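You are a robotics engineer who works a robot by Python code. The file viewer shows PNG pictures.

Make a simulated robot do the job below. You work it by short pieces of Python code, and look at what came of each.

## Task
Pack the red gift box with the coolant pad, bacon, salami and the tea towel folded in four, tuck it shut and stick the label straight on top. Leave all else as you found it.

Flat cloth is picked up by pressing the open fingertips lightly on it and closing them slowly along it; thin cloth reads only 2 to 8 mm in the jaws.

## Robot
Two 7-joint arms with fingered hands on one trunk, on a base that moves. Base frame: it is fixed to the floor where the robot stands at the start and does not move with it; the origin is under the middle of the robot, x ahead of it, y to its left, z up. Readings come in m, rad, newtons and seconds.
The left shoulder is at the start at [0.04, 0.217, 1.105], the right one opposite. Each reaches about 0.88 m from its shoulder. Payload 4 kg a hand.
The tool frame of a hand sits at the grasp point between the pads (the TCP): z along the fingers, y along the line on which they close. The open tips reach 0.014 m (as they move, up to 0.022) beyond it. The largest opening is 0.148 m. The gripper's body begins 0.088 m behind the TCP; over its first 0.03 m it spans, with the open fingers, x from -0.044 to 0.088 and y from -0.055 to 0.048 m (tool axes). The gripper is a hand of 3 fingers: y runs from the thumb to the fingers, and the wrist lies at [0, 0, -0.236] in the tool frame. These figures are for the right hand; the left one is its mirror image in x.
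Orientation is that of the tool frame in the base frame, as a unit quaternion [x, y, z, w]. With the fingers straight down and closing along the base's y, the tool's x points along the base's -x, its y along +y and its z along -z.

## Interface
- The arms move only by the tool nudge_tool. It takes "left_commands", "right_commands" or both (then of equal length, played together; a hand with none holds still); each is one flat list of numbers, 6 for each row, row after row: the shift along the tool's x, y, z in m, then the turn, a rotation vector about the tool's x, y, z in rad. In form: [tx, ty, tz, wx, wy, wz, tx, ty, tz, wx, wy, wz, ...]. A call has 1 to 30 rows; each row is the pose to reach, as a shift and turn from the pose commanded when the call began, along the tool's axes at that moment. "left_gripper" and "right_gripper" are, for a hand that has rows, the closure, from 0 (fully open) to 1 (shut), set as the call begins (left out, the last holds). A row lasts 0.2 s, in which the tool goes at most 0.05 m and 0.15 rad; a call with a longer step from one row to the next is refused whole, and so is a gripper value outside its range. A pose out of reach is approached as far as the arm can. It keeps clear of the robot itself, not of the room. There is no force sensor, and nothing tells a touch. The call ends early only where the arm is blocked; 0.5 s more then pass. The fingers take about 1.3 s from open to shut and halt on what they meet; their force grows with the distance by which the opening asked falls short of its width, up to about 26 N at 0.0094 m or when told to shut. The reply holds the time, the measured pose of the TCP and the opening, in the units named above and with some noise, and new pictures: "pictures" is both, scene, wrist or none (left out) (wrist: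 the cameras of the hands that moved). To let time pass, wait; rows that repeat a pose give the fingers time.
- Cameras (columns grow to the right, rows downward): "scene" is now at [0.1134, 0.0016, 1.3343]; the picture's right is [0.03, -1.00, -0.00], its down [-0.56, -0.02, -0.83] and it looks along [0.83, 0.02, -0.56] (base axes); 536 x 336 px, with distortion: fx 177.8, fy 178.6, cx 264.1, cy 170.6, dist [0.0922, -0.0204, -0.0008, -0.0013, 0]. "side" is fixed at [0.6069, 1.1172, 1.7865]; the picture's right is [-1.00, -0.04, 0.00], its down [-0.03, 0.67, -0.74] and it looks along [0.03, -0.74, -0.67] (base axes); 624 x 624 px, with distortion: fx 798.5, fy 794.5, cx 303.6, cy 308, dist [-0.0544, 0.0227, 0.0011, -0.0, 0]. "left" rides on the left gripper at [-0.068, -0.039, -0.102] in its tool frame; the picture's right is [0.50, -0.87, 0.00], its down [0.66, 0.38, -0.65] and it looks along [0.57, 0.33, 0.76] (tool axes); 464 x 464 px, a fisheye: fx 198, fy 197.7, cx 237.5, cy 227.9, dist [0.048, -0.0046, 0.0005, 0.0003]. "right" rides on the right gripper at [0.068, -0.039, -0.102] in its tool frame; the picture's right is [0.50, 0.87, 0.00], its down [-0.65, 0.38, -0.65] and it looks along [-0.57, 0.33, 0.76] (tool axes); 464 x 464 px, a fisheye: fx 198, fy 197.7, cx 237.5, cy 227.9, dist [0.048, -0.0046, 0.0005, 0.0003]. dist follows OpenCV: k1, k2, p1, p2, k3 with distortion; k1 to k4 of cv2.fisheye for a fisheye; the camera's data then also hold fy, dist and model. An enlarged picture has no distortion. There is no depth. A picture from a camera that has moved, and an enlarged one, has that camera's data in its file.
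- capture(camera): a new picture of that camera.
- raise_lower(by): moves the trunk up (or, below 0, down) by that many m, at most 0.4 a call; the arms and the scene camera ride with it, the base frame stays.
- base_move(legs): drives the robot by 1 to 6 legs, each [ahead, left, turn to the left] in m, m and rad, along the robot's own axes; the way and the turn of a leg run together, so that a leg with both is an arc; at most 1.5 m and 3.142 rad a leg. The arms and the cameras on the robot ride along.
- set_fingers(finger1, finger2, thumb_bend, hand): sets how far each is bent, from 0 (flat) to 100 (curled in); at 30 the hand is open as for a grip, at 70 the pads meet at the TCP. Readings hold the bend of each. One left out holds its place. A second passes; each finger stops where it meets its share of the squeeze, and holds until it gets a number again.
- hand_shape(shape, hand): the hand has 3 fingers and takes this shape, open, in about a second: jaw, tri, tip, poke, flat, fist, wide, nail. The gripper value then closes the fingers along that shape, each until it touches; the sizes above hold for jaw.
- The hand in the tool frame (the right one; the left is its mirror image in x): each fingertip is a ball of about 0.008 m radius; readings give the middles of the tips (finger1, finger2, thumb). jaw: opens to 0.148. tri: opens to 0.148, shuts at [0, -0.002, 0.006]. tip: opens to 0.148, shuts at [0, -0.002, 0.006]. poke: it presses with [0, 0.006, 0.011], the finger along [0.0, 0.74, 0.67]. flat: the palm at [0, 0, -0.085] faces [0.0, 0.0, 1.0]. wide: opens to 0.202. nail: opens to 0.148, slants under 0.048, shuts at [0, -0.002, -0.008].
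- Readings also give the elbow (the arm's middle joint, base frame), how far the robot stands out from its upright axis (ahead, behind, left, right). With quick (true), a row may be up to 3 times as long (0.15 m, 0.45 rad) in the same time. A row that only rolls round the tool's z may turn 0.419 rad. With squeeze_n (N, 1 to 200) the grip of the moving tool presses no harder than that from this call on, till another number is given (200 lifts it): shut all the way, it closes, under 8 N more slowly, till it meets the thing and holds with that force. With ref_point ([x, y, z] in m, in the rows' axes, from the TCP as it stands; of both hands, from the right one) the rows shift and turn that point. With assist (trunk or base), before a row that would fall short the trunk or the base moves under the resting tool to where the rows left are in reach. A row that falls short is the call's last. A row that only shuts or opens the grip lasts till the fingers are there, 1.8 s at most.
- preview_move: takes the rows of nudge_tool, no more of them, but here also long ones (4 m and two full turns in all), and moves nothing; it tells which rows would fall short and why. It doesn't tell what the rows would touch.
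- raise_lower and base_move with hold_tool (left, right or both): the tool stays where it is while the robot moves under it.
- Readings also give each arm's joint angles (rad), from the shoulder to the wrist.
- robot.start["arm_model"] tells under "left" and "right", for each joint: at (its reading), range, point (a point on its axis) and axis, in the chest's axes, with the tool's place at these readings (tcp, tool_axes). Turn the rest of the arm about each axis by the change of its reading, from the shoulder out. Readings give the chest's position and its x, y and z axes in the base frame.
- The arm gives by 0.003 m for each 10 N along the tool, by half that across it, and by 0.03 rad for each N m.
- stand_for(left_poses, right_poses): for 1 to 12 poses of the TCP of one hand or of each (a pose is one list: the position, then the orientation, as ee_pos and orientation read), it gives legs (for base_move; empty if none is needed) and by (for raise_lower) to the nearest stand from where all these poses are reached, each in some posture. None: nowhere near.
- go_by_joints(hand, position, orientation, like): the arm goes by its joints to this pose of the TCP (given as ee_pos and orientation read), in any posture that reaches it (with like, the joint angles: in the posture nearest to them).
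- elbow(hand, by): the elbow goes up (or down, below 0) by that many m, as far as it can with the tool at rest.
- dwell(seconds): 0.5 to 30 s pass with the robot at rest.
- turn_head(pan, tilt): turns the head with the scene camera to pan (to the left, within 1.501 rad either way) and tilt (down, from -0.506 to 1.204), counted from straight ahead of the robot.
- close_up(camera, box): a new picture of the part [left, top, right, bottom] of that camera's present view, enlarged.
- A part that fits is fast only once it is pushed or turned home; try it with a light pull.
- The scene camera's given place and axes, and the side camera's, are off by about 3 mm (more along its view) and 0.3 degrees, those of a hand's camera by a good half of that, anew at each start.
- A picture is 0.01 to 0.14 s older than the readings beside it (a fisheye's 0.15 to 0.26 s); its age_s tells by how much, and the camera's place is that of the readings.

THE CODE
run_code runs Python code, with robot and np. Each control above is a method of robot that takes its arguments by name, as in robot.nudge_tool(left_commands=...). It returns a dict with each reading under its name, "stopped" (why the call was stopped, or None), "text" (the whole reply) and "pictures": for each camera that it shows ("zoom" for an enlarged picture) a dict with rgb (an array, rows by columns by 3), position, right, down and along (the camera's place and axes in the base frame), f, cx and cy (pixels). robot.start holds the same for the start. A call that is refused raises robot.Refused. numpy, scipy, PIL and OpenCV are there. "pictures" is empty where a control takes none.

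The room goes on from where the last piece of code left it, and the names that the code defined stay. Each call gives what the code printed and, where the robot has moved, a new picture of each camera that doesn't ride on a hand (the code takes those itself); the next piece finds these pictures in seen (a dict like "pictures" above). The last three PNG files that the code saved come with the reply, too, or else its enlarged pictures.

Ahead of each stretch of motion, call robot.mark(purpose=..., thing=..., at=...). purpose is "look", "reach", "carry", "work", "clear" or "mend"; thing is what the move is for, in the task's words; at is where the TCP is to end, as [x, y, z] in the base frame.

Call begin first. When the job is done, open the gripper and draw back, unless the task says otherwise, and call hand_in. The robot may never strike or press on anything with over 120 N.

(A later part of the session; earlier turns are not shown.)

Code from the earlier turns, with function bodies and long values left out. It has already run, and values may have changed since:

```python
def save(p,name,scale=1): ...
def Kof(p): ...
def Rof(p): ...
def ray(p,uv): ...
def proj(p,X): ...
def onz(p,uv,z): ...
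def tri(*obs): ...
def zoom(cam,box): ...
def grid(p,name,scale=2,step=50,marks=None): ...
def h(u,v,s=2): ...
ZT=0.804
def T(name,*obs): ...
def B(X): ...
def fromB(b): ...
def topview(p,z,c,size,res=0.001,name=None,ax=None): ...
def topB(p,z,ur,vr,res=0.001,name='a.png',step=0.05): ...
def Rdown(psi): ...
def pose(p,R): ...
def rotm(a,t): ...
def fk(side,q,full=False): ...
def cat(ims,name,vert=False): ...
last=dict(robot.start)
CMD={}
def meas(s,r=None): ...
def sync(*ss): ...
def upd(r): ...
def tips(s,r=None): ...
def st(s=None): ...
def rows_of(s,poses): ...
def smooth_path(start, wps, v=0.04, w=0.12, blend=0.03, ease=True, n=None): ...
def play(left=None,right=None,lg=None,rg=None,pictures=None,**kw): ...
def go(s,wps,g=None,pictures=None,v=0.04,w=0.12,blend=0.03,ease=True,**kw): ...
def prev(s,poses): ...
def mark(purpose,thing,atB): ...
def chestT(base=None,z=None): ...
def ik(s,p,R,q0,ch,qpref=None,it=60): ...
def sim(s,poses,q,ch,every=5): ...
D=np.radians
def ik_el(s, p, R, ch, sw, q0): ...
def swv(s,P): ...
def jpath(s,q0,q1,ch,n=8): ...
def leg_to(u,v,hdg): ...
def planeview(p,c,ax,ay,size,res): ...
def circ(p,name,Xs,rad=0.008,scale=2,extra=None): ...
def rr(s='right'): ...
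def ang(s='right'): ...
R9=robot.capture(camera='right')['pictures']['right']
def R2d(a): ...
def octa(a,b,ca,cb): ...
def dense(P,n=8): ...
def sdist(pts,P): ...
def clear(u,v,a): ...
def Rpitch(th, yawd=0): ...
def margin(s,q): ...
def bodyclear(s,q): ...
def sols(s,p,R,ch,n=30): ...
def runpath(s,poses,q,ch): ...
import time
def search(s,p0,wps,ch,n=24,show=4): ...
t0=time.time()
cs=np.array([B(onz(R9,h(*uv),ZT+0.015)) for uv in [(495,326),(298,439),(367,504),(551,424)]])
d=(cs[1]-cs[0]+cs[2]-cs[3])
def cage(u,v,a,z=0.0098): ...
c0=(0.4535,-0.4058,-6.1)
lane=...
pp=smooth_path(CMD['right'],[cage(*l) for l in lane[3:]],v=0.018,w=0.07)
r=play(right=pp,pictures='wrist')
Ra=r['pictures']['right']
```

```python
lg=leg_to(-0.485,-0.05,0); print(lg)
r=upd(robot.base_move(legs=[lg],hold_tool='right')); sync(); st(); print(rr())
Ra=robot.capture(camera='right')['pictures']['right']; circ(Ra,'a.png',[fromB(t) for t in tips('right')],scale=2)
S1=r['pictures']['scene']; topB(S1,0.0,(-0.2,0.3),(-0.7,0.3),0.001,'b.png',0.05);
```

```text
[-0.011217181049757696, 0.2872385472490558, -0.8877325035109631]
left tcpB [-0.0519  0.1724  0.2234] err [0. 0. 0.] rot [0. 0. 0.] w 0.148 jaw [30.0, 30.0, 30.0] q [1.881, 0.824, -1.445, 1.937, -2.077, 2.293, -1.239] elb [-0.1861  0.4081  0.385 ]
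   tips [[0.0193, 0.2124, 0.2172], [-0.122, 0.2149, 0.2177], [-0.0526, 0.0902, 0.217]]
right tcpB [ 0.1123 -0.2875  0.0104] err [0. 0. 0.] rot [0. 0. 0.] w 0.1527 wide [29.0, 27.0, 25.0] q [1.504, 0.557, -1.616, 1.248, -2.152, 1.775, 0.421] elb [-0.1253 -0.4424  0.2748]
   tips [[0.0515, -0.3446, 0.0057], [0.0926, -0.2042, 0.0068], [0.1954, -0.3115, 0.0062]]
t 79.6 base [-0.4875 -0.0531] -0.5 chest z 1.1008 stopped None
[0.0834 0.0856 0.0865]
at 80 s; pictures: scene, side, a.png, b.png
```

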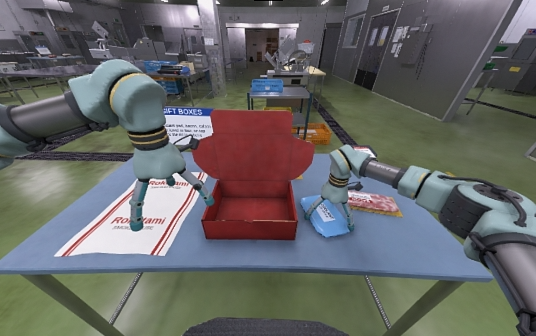

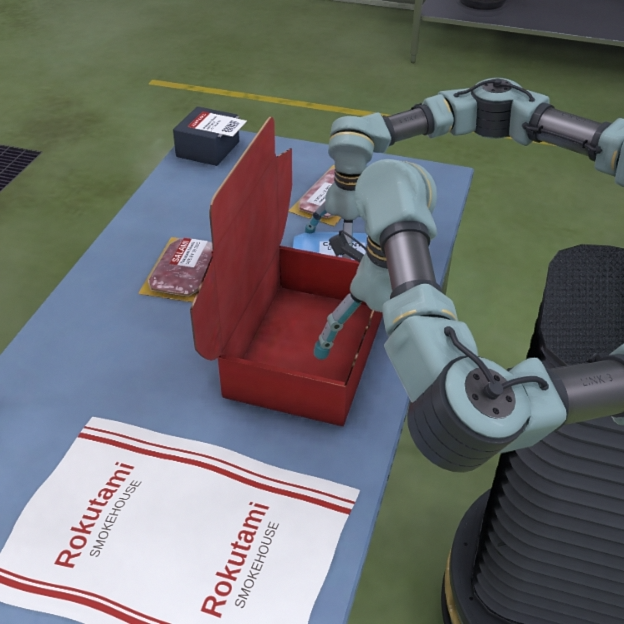

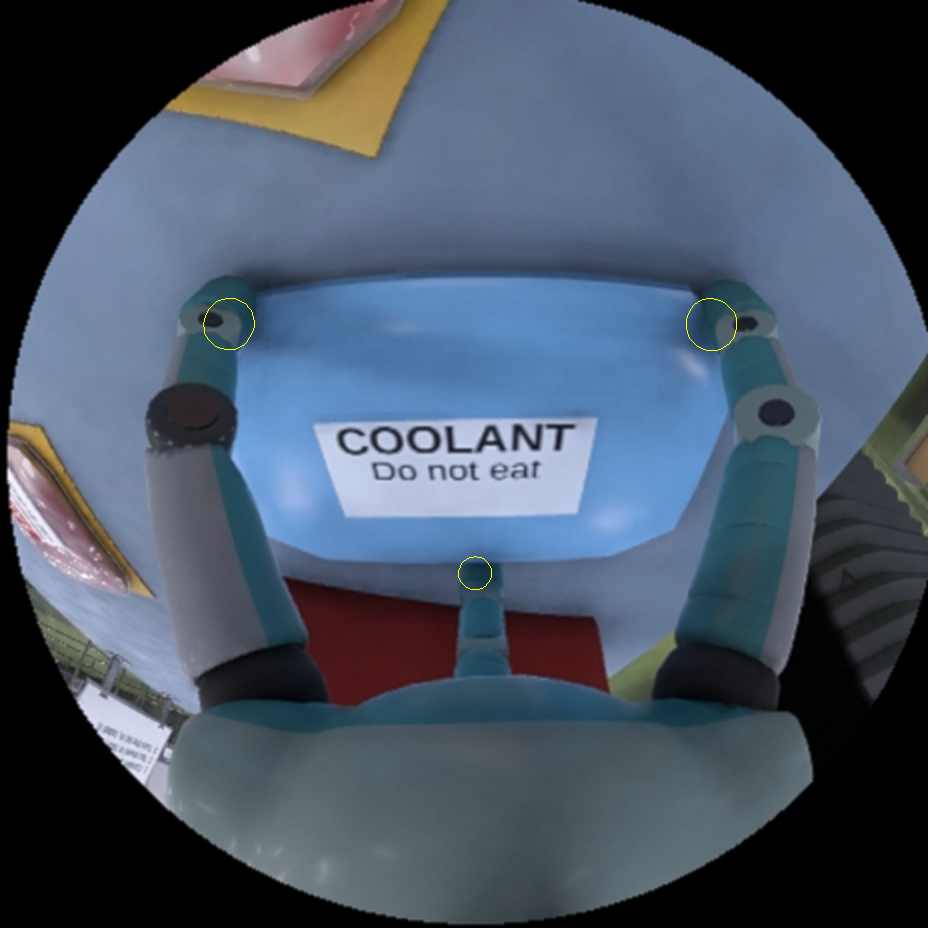

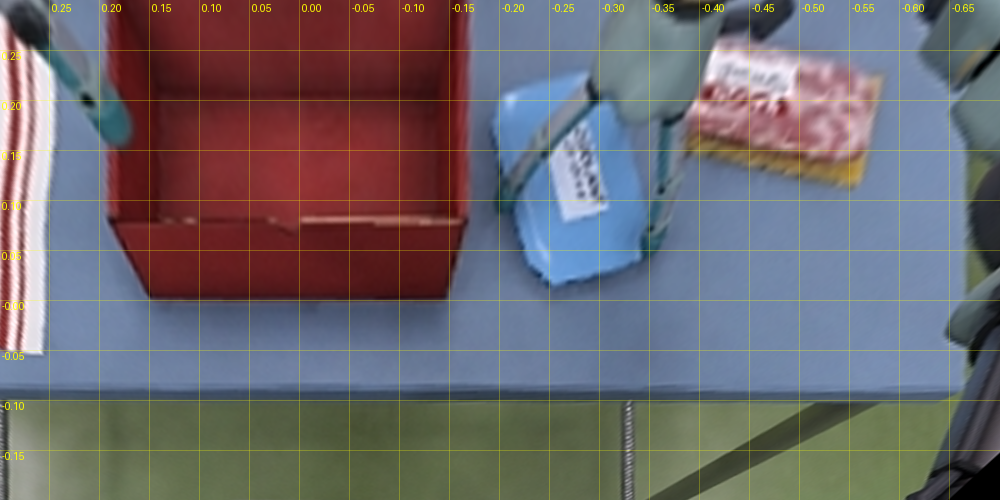

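```python
pp=smooth_path(CMD['right'],[cage(0.05,-0.29,35,0.0095),cage(0.0,-0.32,68,0.0095),cage(-0.025,-0.345,88,0.0095),cage(-0.045,-0.35,90,0.0095)],v=0.018,w=0.1)
r=play(right=pp,pictures='wrist'); st('right'); print(rr())
Ra=r['pictures']['right']; circ(Ra,'a.png',[fromB(t) for t in tips('right')],scale=2)
i1=topB(Ra,-0.002,(-0.16,0.08),(-0.52,-0.2),0.0005,None,0.02)
Zt=zoom('scene',[300,225,400,300]); i2=topB(Zt,-0.002,(-0.16,0.08),(-0.52,-0.2),0.0005,None,0.02)
cat([i1,i2],'b.png')
```

```text
right tcpB [-0.0298 -0.3509  0.0096] err [ 0.0007 -0.0009  0.0001] rot [0.0045 0.0003 0.0062] w 0.1534 wide [29.0, 28.0, 24.0] q [1.611, 0.96, -1.796, 1.915, -2.112, 1.646, -0.592] elb [-0.218  -0.5555  0.3007]
   tips [[0.0121, -0.4222, 0.0042], [-0.1147, -0.3493, 0.0048], [0.0141, -0.2756, 0.0068]]
t 83.3 base [-0.4875 -0.0531] -0.5 chest z 1.1008 stopped None
[0.0827 0.0848 0.0872]
at 83 s; pictures: scene, side, a.png, b.png
```

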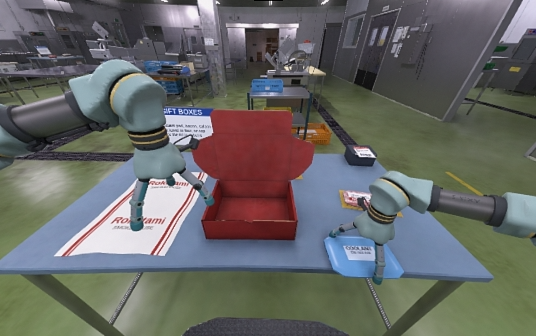

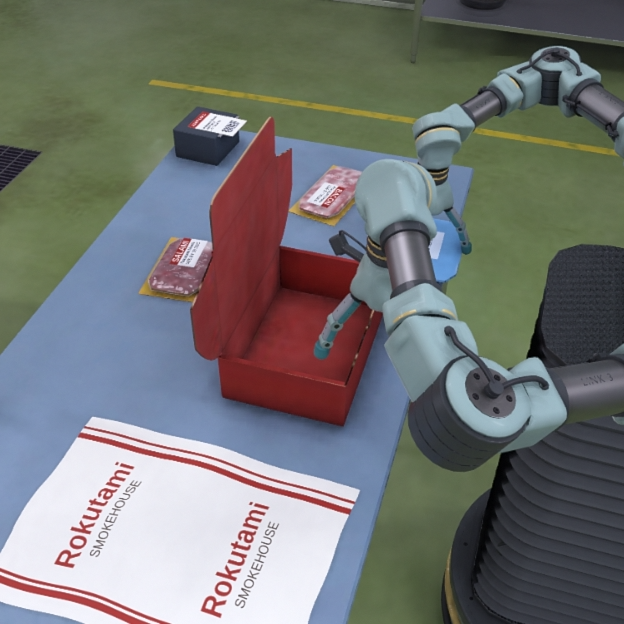

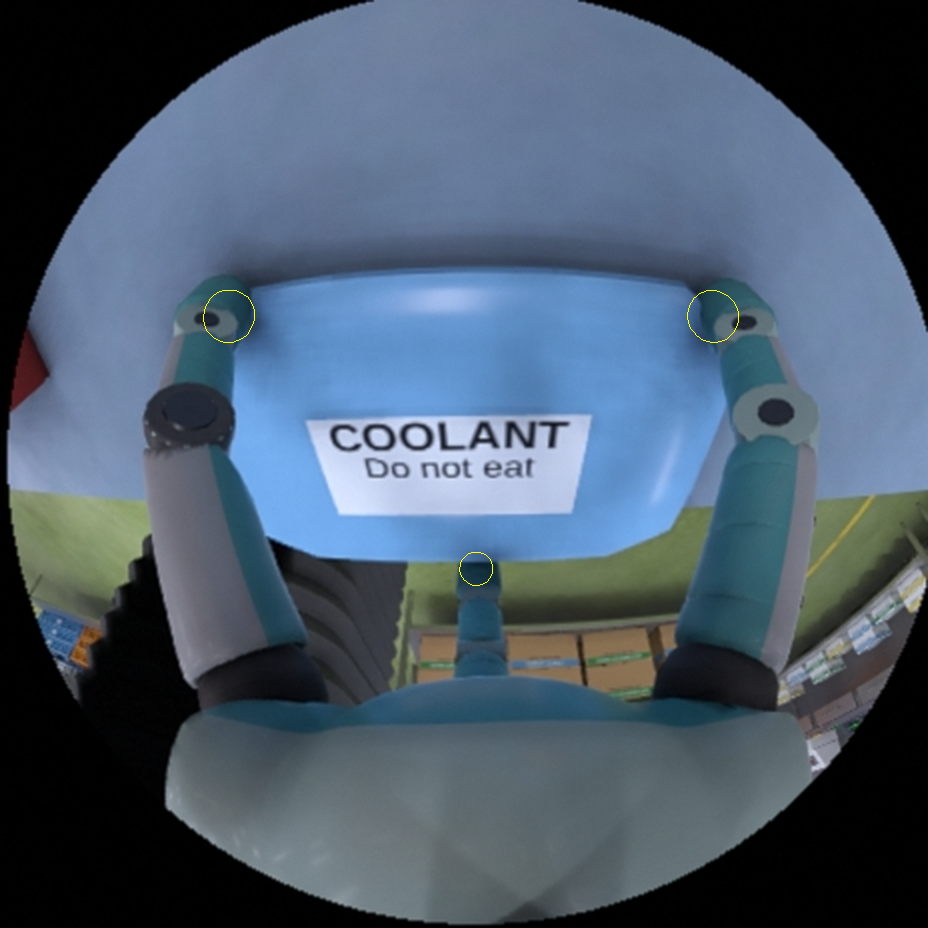

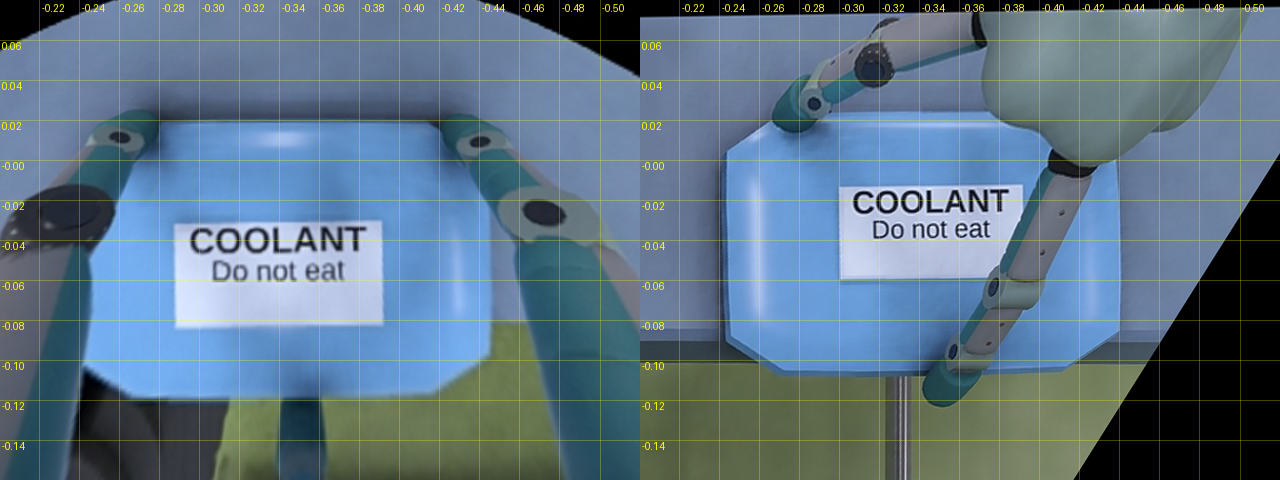

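```python
cs=np.array([B(onz(Ra,h(*uv),ZT+0.015)) for uv in [(306,420),(591,415),(573,513),(338,514)]]); print(cs.mean(0))
du=-0.0715-cs.mean(0)[0]; print(du)
p,R=cage(-0.045+du,-0.35,90,0.0095)
r=go('right',[(p,R)],v=0.008,pictures='wrist'); st('right')
mark('clear','coolant pad',p+[0,0,0.08])
play(right=[CMD['right']],rg=0.1)
r=go('right',[(p+[0,0,0.04],R),(p+[-0.01,0,0.085],Rdown(D(215)))],v=0.025,pictures='wrist'); st('right')
Rb=r['pictures']['right']; grid(Rb,'a.png')
Zt=zoom('scene',[300,225,420,305])
cat([topB(Rb,0.007,(-0.16,0.08),(-0.52,-0.2),0.0005,None,0.02),topB(Zt,0.007,(-0.16,0.08),(-0.52,-0.2),0.0005,None,0.02)],'b.png')
```

```text
[-0.0413 -0.341   0.015 ]
-0.030160414220363127
right tcpB [-0.0608 -0.3504  0.0095] err [-0.0001 -0.0004  0.    ] rot [0.0052 0.0022 0.0062] w 0.1537 wide [29.0, 28.0, 24.0] q [1.609, 1.018, -1.798, 2.039, -2.143, 1.655, -0.525] elb [-0.237  -0.5668  0.3033]
   tips [[-0.0183, -0.4224, 0.0044], [-0.1457, -0.3503, 0.0054], [-0.0174, -0.2764, 0.007]]
t 85.1 base [-0.4875 -0.0531] -0.5 chest z 1.1008 stopped None
right tcpB [-0.0723 -0.3534  0.0934] err [-0.0017 -0.0034 -0.0011] rot [0.0056 0.001  0.0012] w 0.1808 wide [16.0, 16.0, 11.0] q [1.754, 1.054, -1.695, 2.091, -2.082, 1.881, -0.194] elb [-0.2498 -0.5728  0.3309]
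   tips [[-0.0641, -0.4518, 0.098], [-0.1614, -0.3118, 0.0982], [0.0095, -0.2972, 0.0983]]
t 89.4 base [-0.4875 -0.0531] -0.5 chest z 1.102 stopped None
at 89 s; pictures: scene, side, a.png, b.png
```

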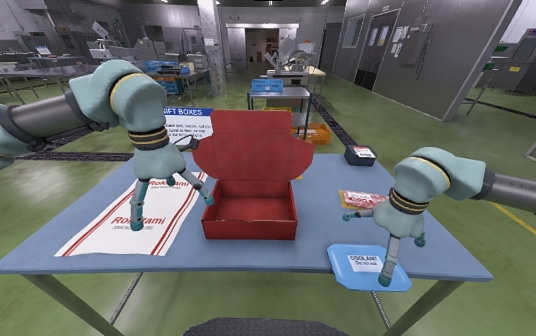

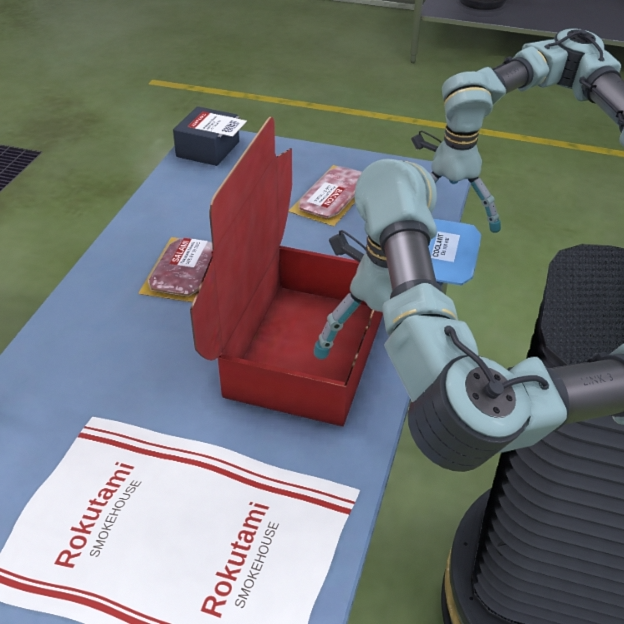

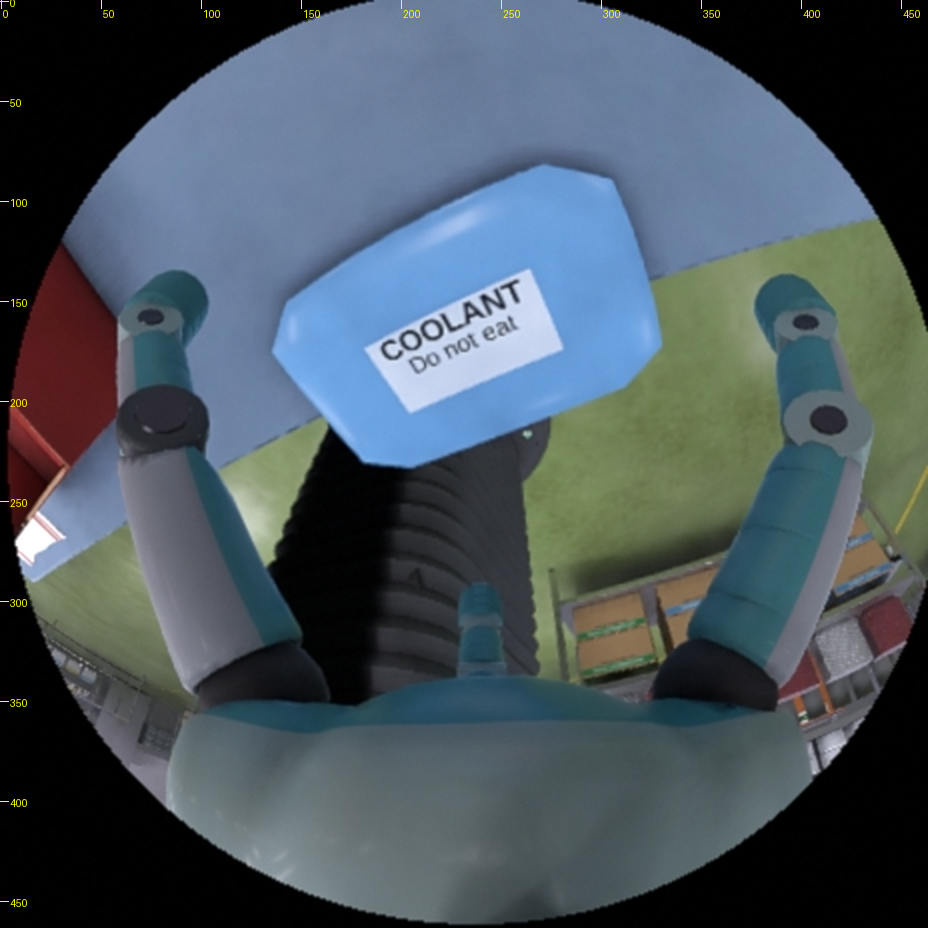

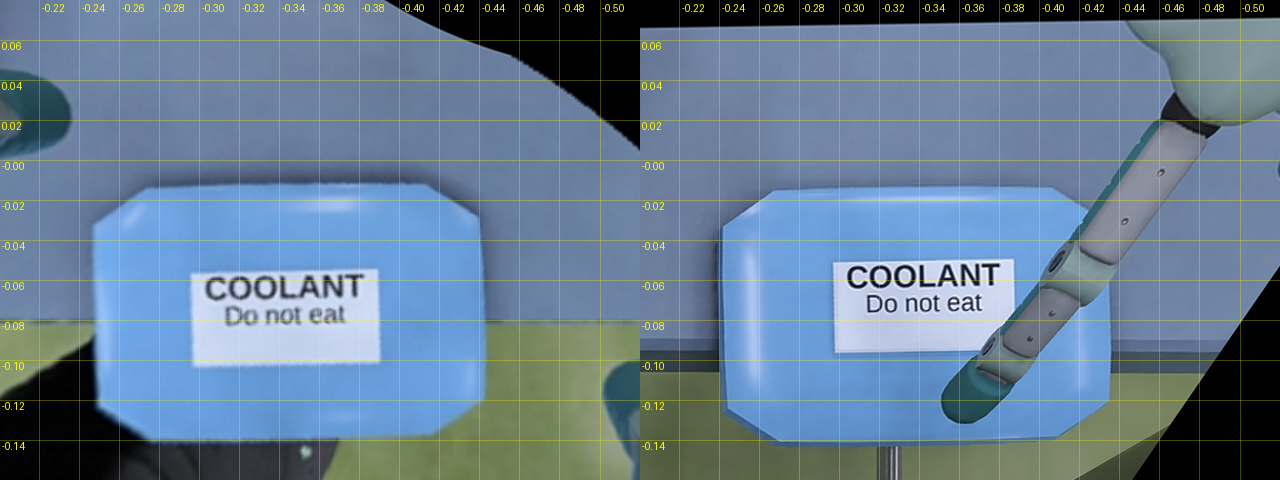

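```python
vp=-0.343
mark('reach','coolant pad',[-0.106,vp,0.0])
r=upd(robot.base_move(legs=[leg_to(-0.635,-0.03,0)])); sync(); st()
ch=chestT()
for pp_,th in [([-0.21,vp,0.03],5),([-0.23,vp,0.05],10)]:
  for sw in [10,25]:
    q1,e,P,a=ik_el('right',fromB(pp_),Rpitch(th),ch,sw,[0.68,1.07,-1.62,2.1,-0.56,-1.51,-0.67]); print(pp_,sw,q1.round(2),e,P[3].round(2),bodyclear('right',q1))
    jpath('right',last['right_joint angles'],q1,ch,7)
```

```text
left tcpB [-0.2036  0.2001  0.224 ] err [0. 0. 0.] rot [0. 0. 0.] w 0.148 jaw [30.0, 30.0, 30.0] q [1.881, 0.822, -1.445, 1.934, -2.077, 2.292, -1.241] elb [-0.3393  0.4362  0.3862]
   tips [[-0.1327, 0.2407, 0.2178], [-0.274, 0.2421, 0.2183], [-0.2036, 0.1179, 0.2176]]
right tcpB [-0.2187 -0.3251  0.0931] err [0. 0. 0.] rot [0. 0. 0.] w 0.1808 wide [16.0, 16.0, 11.0] q [1.754, 1.049, -1.696, 2.086, -2.08, 1.883, -0.197] elb [-0.3928 -0.5462  0.3351]
   tips [[-0.2093, -0.4234, 0.0975], [-0.3083, -0.2846, 0.0985], [-0.1375, -0.2679, 0.0976]]
t 91.5 base [-0.6355 -0.0282] 0.0 chest z 1.1013 stopped None
[-0.21, -0.343, 0.03] 10 [-0.07  1.15 -0.81  2.38 -0.6  -1.26 -1.05] 6.988143237687552e-13 [-0.59 -0.57  0.13] 0.08294719374703302
[-0.222 -0.325  0.095] z [ 0.  0. -1.] elb [-0.39 -0.55  0.33]
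[-0.233 -0.224  0.046] z [ 0.01  0.42 -0.91] elb [-0.4  -0.55  0.27]
[-0.246 -0.139  0.05 ] z [ 0.06  0.78 -0.62] elb [-0.41 -0.55  0.22]
[-0.234 -0.107  0.081] z [ 0.27  0.93 -0.26] elb [-0.45 -0.56  0.18]
[-0.202 -0.141  0.098] z [ 0.6   0.8  -0.01] elb [-0.49 -0.56  0.15]
[-0.182 -0.229  0.076] z [0.89 0.45 0.03] elb [-0.54 -0.57  0.13]
[-0.21  -0.343  0.03 ] z [ 1.   -0.   -0.09] elb [-0.59 -0.57  0.13]
[-0.21, -0.343, 0.03] 25 [ 0.46  1.24 -1.46  2.38 -0.53 -1.53 -0.79] 2.849219861766571e-11 [-0.53 -0.58  0.17] 0.08293294539203436
[-0.222 -0.325  0.095] z [ 0.  0. -1.] elb [-0.39 -0.55  0.33]
[-0.23  -0.235  0.045] z [ 0.03  0.4  -0.92] elb [-0.4  -0.55  0.29]
[-0.24  -0.156  0.044] z [ 0.1   0.75 -0.66] elb [-0.41 -0.56  0.25]
[-0.227 -0.124  0.07 ] z [ 0.31  0.9  -0.32] elb [-0.44 -0.57  0.22]
[-0.196 -0.155  0.083] z [ 0.63  0.78 -0.08] elb [-0.47 -0.57  0.19]
[-0.18  -0.238  0.064] z [ 0.9   0.43 -0.03] elb [-0.5  -0.58  0.18]
[-0.21  -0.343  0.03 ] z [ 1.   -0.   -0.09] elb [-0.53 -0.58  0.17]
[-0.23, -0.343, 0.05] 10 [-0.22  1.18 -0.61  2.51 -0.43 -1.25 -1.19] 0.002797785603438729 [-0.61 -0.58  0.14] 0.08441578897429614
[-0.222 -0.325  0.095] z [ 0.  0. -1.] elb [-0.39 -0.55  0.33]
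[-0.245 -0.216  0.05 ] z [-0.02  0.45 -0.89] elb [-0.4  -0.55  0.27]
[-0.267 -0.129  0.065] z [ 0.02  0.82 -0.58] elb [-0.42 -0.56  0.22]
[-0.256 -0.101  0.107] z [ 0.24  0.95 -0.2 ] elb [-0.46 -0.56  0.17]
[-0.221 -0.141  0.127] z [0.59 0.81 0.04] elb [-0.51 -0.57  0.15]
[-0.2   -0.232  0.101] z [0.89 0.45 0.02] elb [-0.56 -0.57  0.14]
[-0.229 -0.344  0.048] z [ 0.99  0.   -0.17] elb [-0.61 -0.58  0.14]
[-0.23, -0.343, 0.05] 25 [ 0.32  1.31 -1.28  2.51 -0.42 -1.49 -0.91] 0.002805178985023961 [-0.55 -0.59  0.18] 0.08440412058924635
[-0.222 -0.325  0.095] z [ 0.  0. -1.] elb [-0.39 -0.55  0.33]
[-0.241 -0.23   0.048] z [ 0.01  0.42 -0.91] elb [-0.4  -0.56  0.29]
[-0.259 -0.149  0.055] z [ 0.07  0.77 -0.63] elb [-0.42 -0.56  0.25]
[-0.249 -0.119  0.09 ] z [ 0.28  0.92 -0.28] elb [-0.45 -0.57  0.22]
[-0.217 -0.154  0.107] z [ 0.61  0.79 -0.06] elb [-0.48 -0.58  0.19]
[-0.2   -0.239  0.086] z [ 0.9   0.44 -0.05] elb [-0.52 -0.59  0.18]
[-0.229 -0.344  0.048] z [ 0.99  0.   -0.17] elb [-0.55 -0.59  0.18]
at 92 s; pictures: scene, side
```

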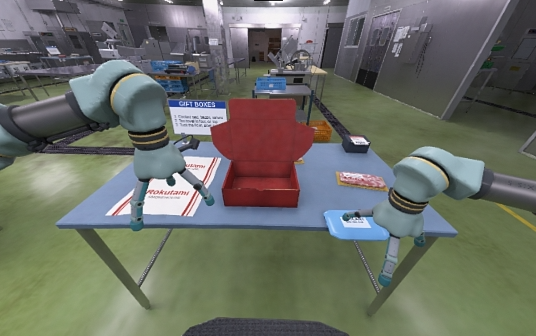

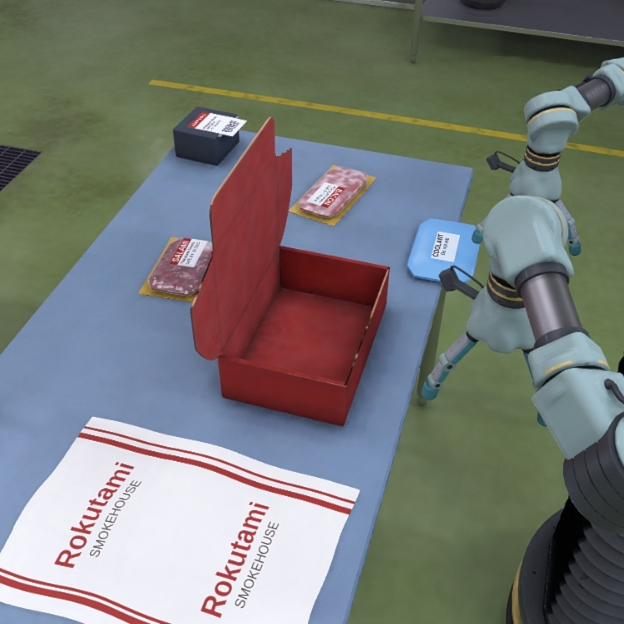

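```python
play(right=[CMD['right']],rg=0.635); print(rr(),last['right_fingertips'])
pT=fromB([-0.205,vp,0.025]); RT=Rpitch(3)
q1,e,P,a=ik_el('right',pT,RT,chestT(),25,[0.68,1.07,-1.62,2.1,-0.56,-1.51,-0.67])
r=upd(robot.go_by_joints(hand='right',position=[float(x) for x in pT],orientation=pose(pT,RT)[3:],like=[float(x) for x in q1]))
CMD['right']=(pT,RT); st('right')
Ra=robot.capture(camera='right')['pictures']['right']; circ(Ra,'a.png',[fromB(t) for t in tips('right')],scale=2)
Zt=zoom('scene',[305,185,425,275]); grid(Zt,'b.png')
```

```text
[0.0438 0.0439 0.0454] [[0.0381, 0.0217, 0.0062], [-0.0382, 0.0216, 0.0053], [0.0008, -0.0454, 0.006]]
right tcpB [-0.2053 -0.343   0.0258] err [-0.0003 -0.      0.0008] rot [-0.0008  0.      0.0052] w 0.0728 wide [50.0, 50.0, 51.0] q [0.394, 1.218, -1.4, 2.335, -0.597, -1.506, -0.771] elb [-0.5364 -0.5782  0.158 ]
   tips [[-0.2004, -0.3814, 0.0038], [-0.2003, -0.3047, 0.0029], [-0.1969, -0.3441, 0.0708]]
t 99.3 base [-0.6355 -0.0282] 0.0 chest z 1.1039 stopped None
at 99 s; pictures: scene, side, a.png, b.png
```

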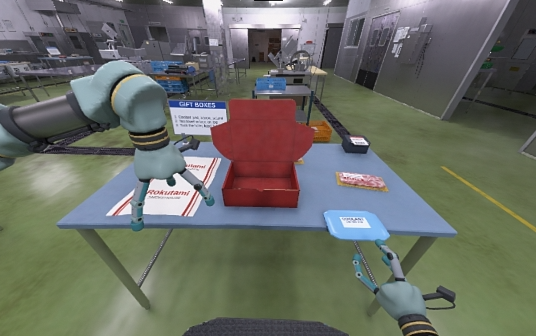

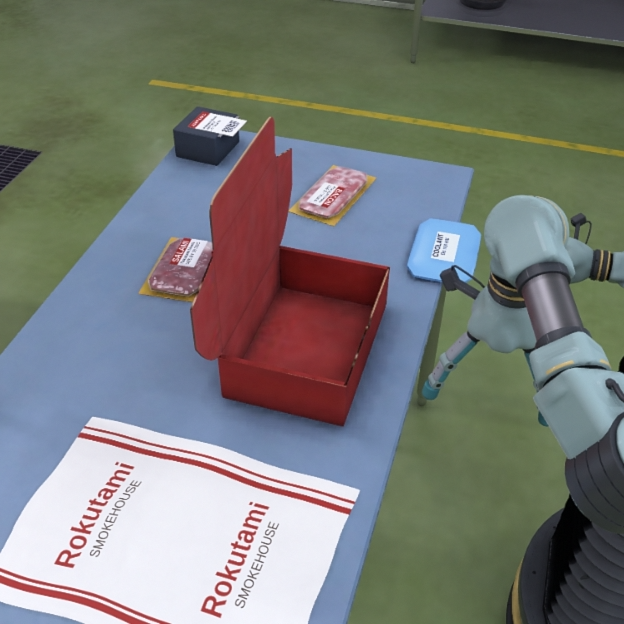

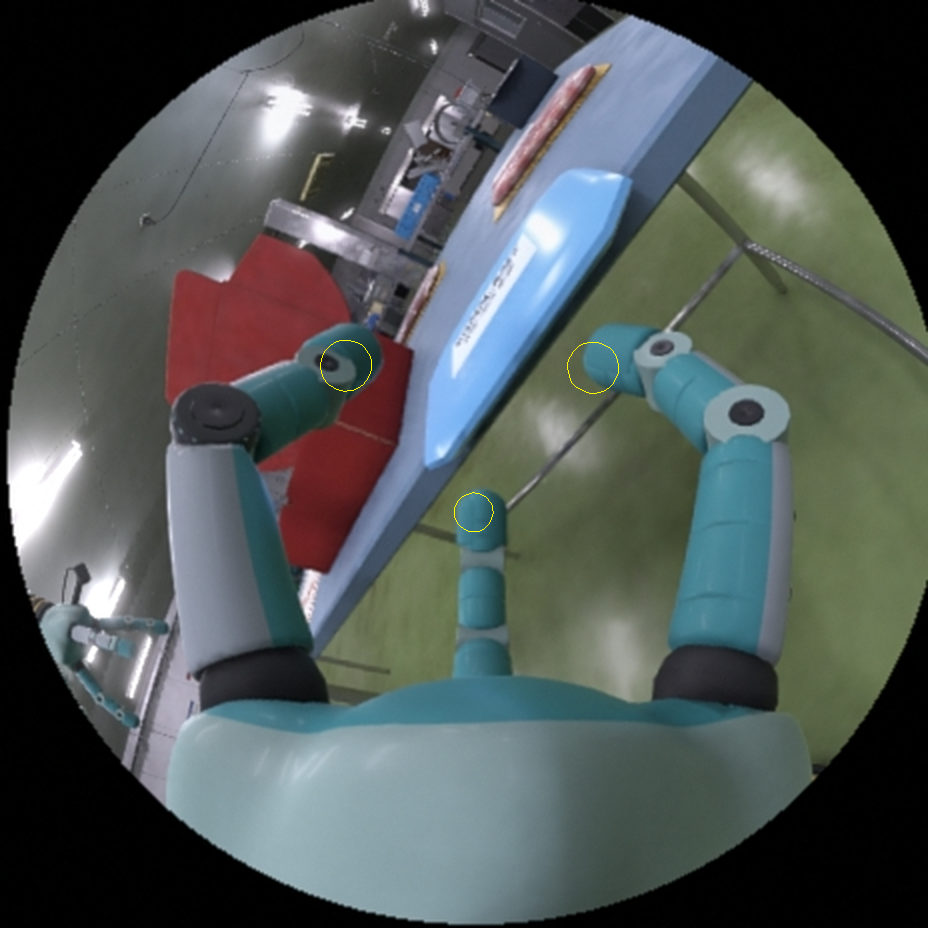

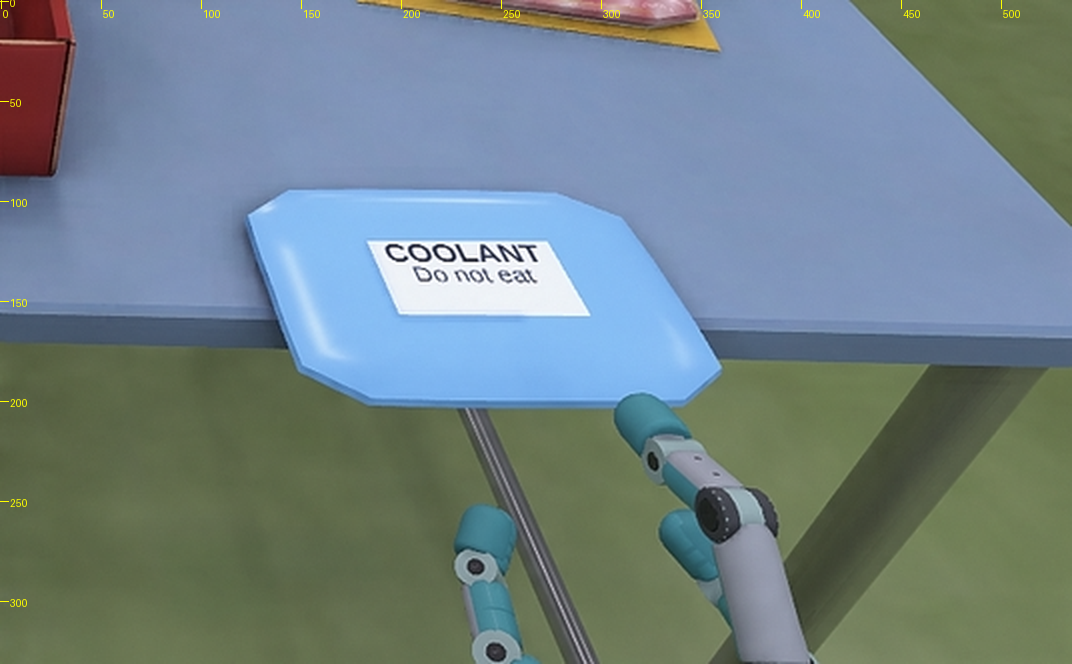

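```python
for a,b,c in [((632,180),(662,345),(721,367)),((617,230),(626,387),(685,403)),((452,458),(412,468),(369,400)),((425,463),(362,462),(299,367))]:
    X,e=tri((Ra,h(*a)),(Rb,h(*b))); X2,e2=tri((Ra,h(*a)),(Zt,h(*c))); print(B(X),e,B(X2),e2)
# table edge lines drawn for two guesses
ex=[[fromB([u,0.2,z]),fromB([u,-0.6,z])] for u,z in [(-0.084,-0.003),(-0.088,-0.007),(-0.088,-0.033)]]
Zr=zoom('right',[190,20,400,260]); circ(Zr,'a.png',[],extra=ex,scale=2.5)
circ(Zt,'b.png',[],extra=ex)
```

```text
[-0.1237 -0.4451 -0.    ] [0.0008, 0.0008] [-0.1099 -0.4471 -0.0063] [0.0019, 0.0019]
[-0.1431 -0.4199 -0.0002] [0.0021, 0.0021] [-0.1285 -0.4215 -0.0078] [0.0021, 0.0021]
[-0.1421 -0.2765  0.0016] [0.0037, 0.0037] [-0.1346 -0.2736 -0.0038] [0.0004, 0.0004]
[-0.1219 -0.2498  0.0057] [0.0023, 0.0023] [-0.1186 -0.2464  0.0008] [0.0027, 0.0027]
at 99 s; pictures: a.png, b.png
```

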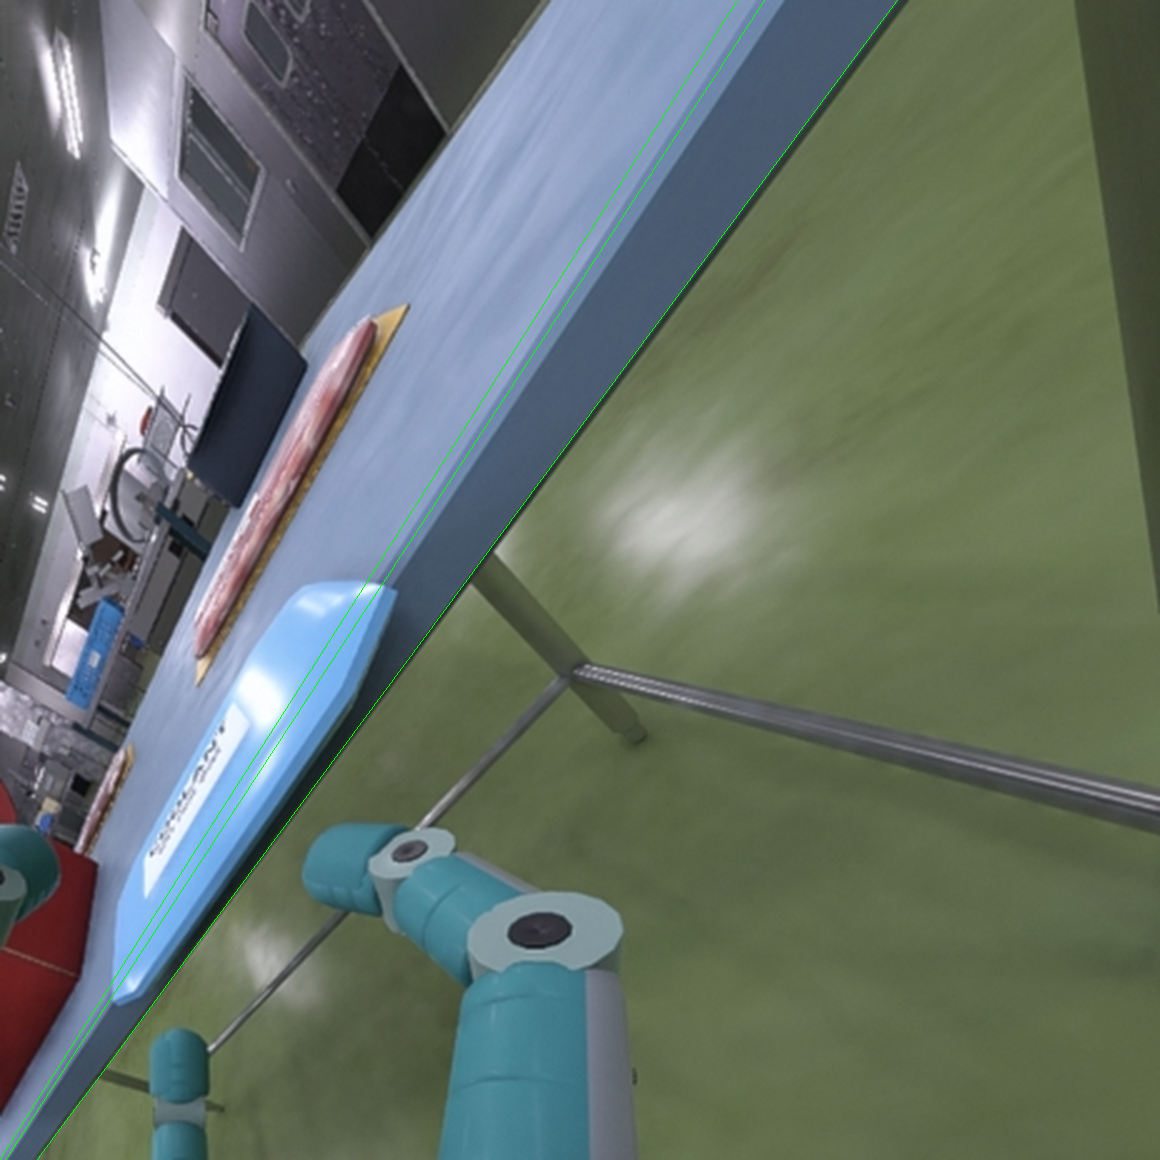

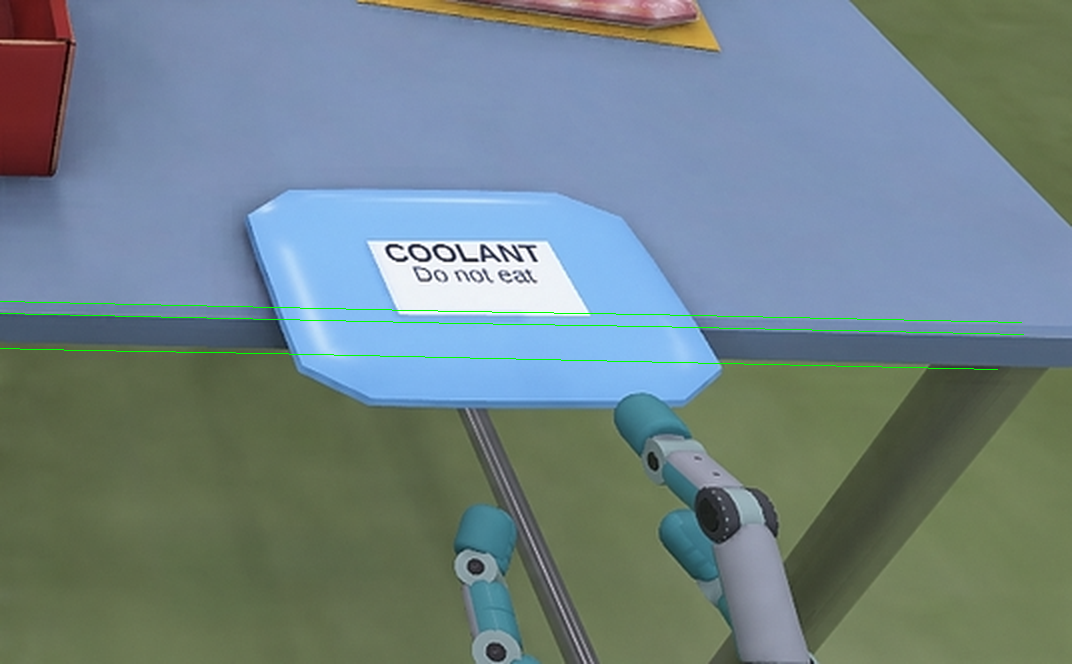

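```python
pp_=np.array([-0.1065,-0.345,-0.004])
mark('reach','coolant pad',pp_)
go('right',[([-0.165,-0.345,-0.004],Rpitch(0)),(pp_,Rpitch(0))],v=0.02,blend=0.015); st('right')
Ra=robot.capture(camera='right')['pictures']['right']; i1=circ(Ra,None,[fromB(t) for t in tips('right')],scale=1.4)
if np.abs(meas('right')[0]-CMD['right'][0]).max()<0.003:
    play(right=[CMD['right']],rg=1.0); st('right'); print(rr(),ang())
Rb=robot.capture(camera='right')['pictures']['right']; i2=circ(Rb,None,[fromB(t) for t in tips('right')],scale=1.4)
cat([i1,i2],'a.png')
Zt=zoom('scene',[310,195,410,265]); grid(Zt,'b.png')
```

```text
right tcpB [-0.1061 -0.3461 -0.0056] err [ 0.0004 -0.0011 -0.0016] rot [-0.0051  0.001   0.0003] w 0.0728 wide [50.0, 50.0, 51.0] q [0.571, 1.059, -1.4, 2.0, -0.623, -1.307, -0.738] elb [-0.4837 -0.5509  0.1286]
   tips [[-0.1002, -0.3846, -0.0271], [-0.1, -0.3079, -0.0284], [-0.0999, -0.3469, 0.0398]]
t 101.4 base [-0.6355 -0.0282] 0.0 chest z 1.1021 stopped None
right tcpB [-0.1061 -0.3466 -0.0057] err [ 0.0004 -0.0016 -0.0017] rot [ 0.0003 -0.0001 -0.002 ] w 0.0166 wide [71.0, 71.0, 62.0] q [0.569, 1.059, -1.4, 1.995, -0.632, -1.311, -0.731] elb [-0.4835 -0.5506  0.1295]
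   tips [[-0.1009, -0.352, -0.0092], [-0.1018, -0.3413, -0.0106], [-0.1013, -0.3466, 0.015]]
t 104.2 base [-0.6355 -0.0282] 0.0 chest z 1.102 stopped None
[0.0064 0.0072 0.0207] (array([ 32.9, 137.2, -89.7]), array([0.0052, 0.0043, 0.0048]))
at 104 s; pictures: scene, side, a.png, b.png
```

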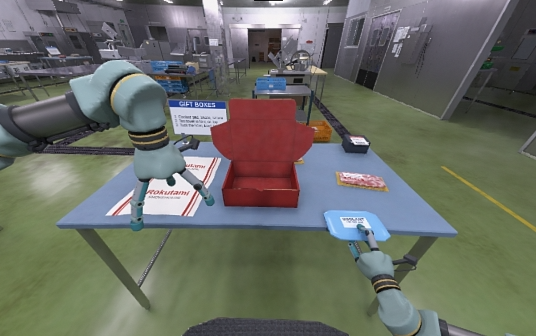

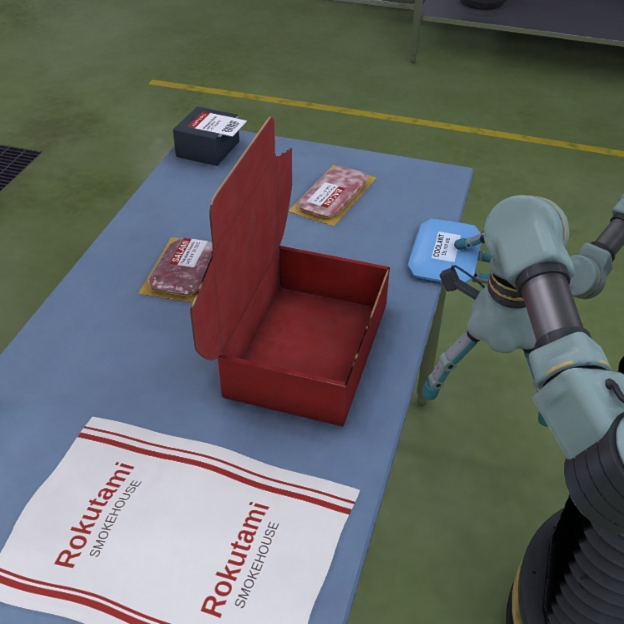

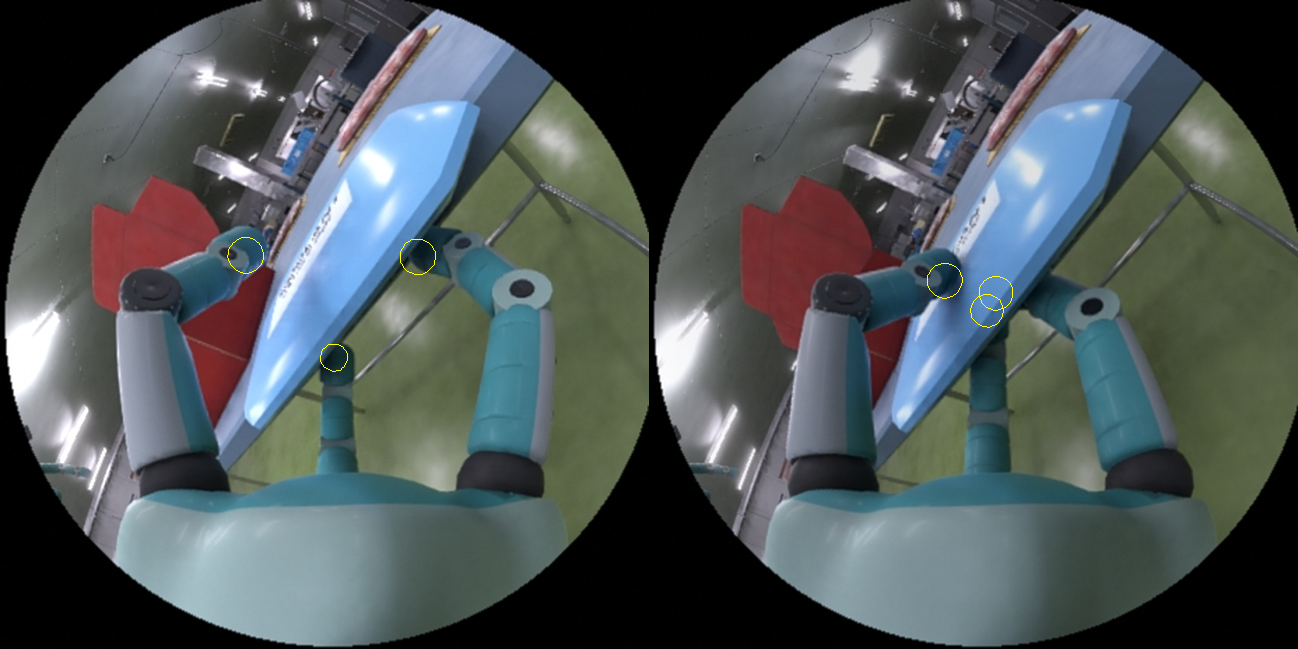

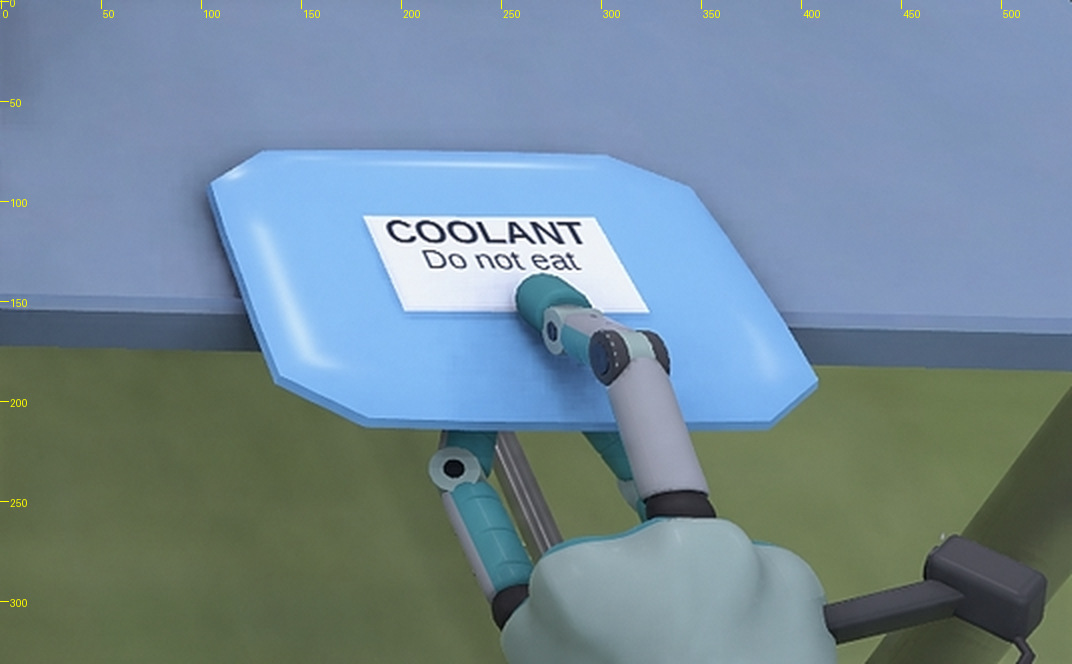

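```python
mark('carry','coolant pad',[0.1,0,0.06])
go('right',[(pp_+[0.002,0,0.022],Rpitch(0))],v=0.008); st('right'); print(rr(),ang())
Rb=robot.capture(camera='right')['pictures']['right']; circ(Rb,'a.png',[fromB(t) for t in tips('right')],scale=2)
Zt=zoom('side',[390,190,510,310]); grid(Zt,'b.png',1.5)
```

```text
right tcpB [-0.1046 -0.346   0.0161] err [-0.0001 -0.001  -0.0019] rot [-0.0031 -0.001   0.0006] w 0.0167 wide [71.0, 71.0, 62.0] q [0.593, 1.086, -1.382, 2.058, -0.574, -1.304, -0.787] elb [-0.482  -0.556   0.1368]
   tips [[-0.0993, -0.3515, 0.0109], [-0.1003, -0.3407, 0.0112], [-0.0997, -0.3461, 0.0368]]
t 105.6 base [-0.6355 -0.0282] 0.0 chest z 1.102 stopped None
[0.0076 0.0072 0.0207] (array([ 43.4, 137.2, -89.7]), array([0.0053, 0.0043, 0.0048]))
at 106 s; pictures: scene, side, a.png, b.png
```

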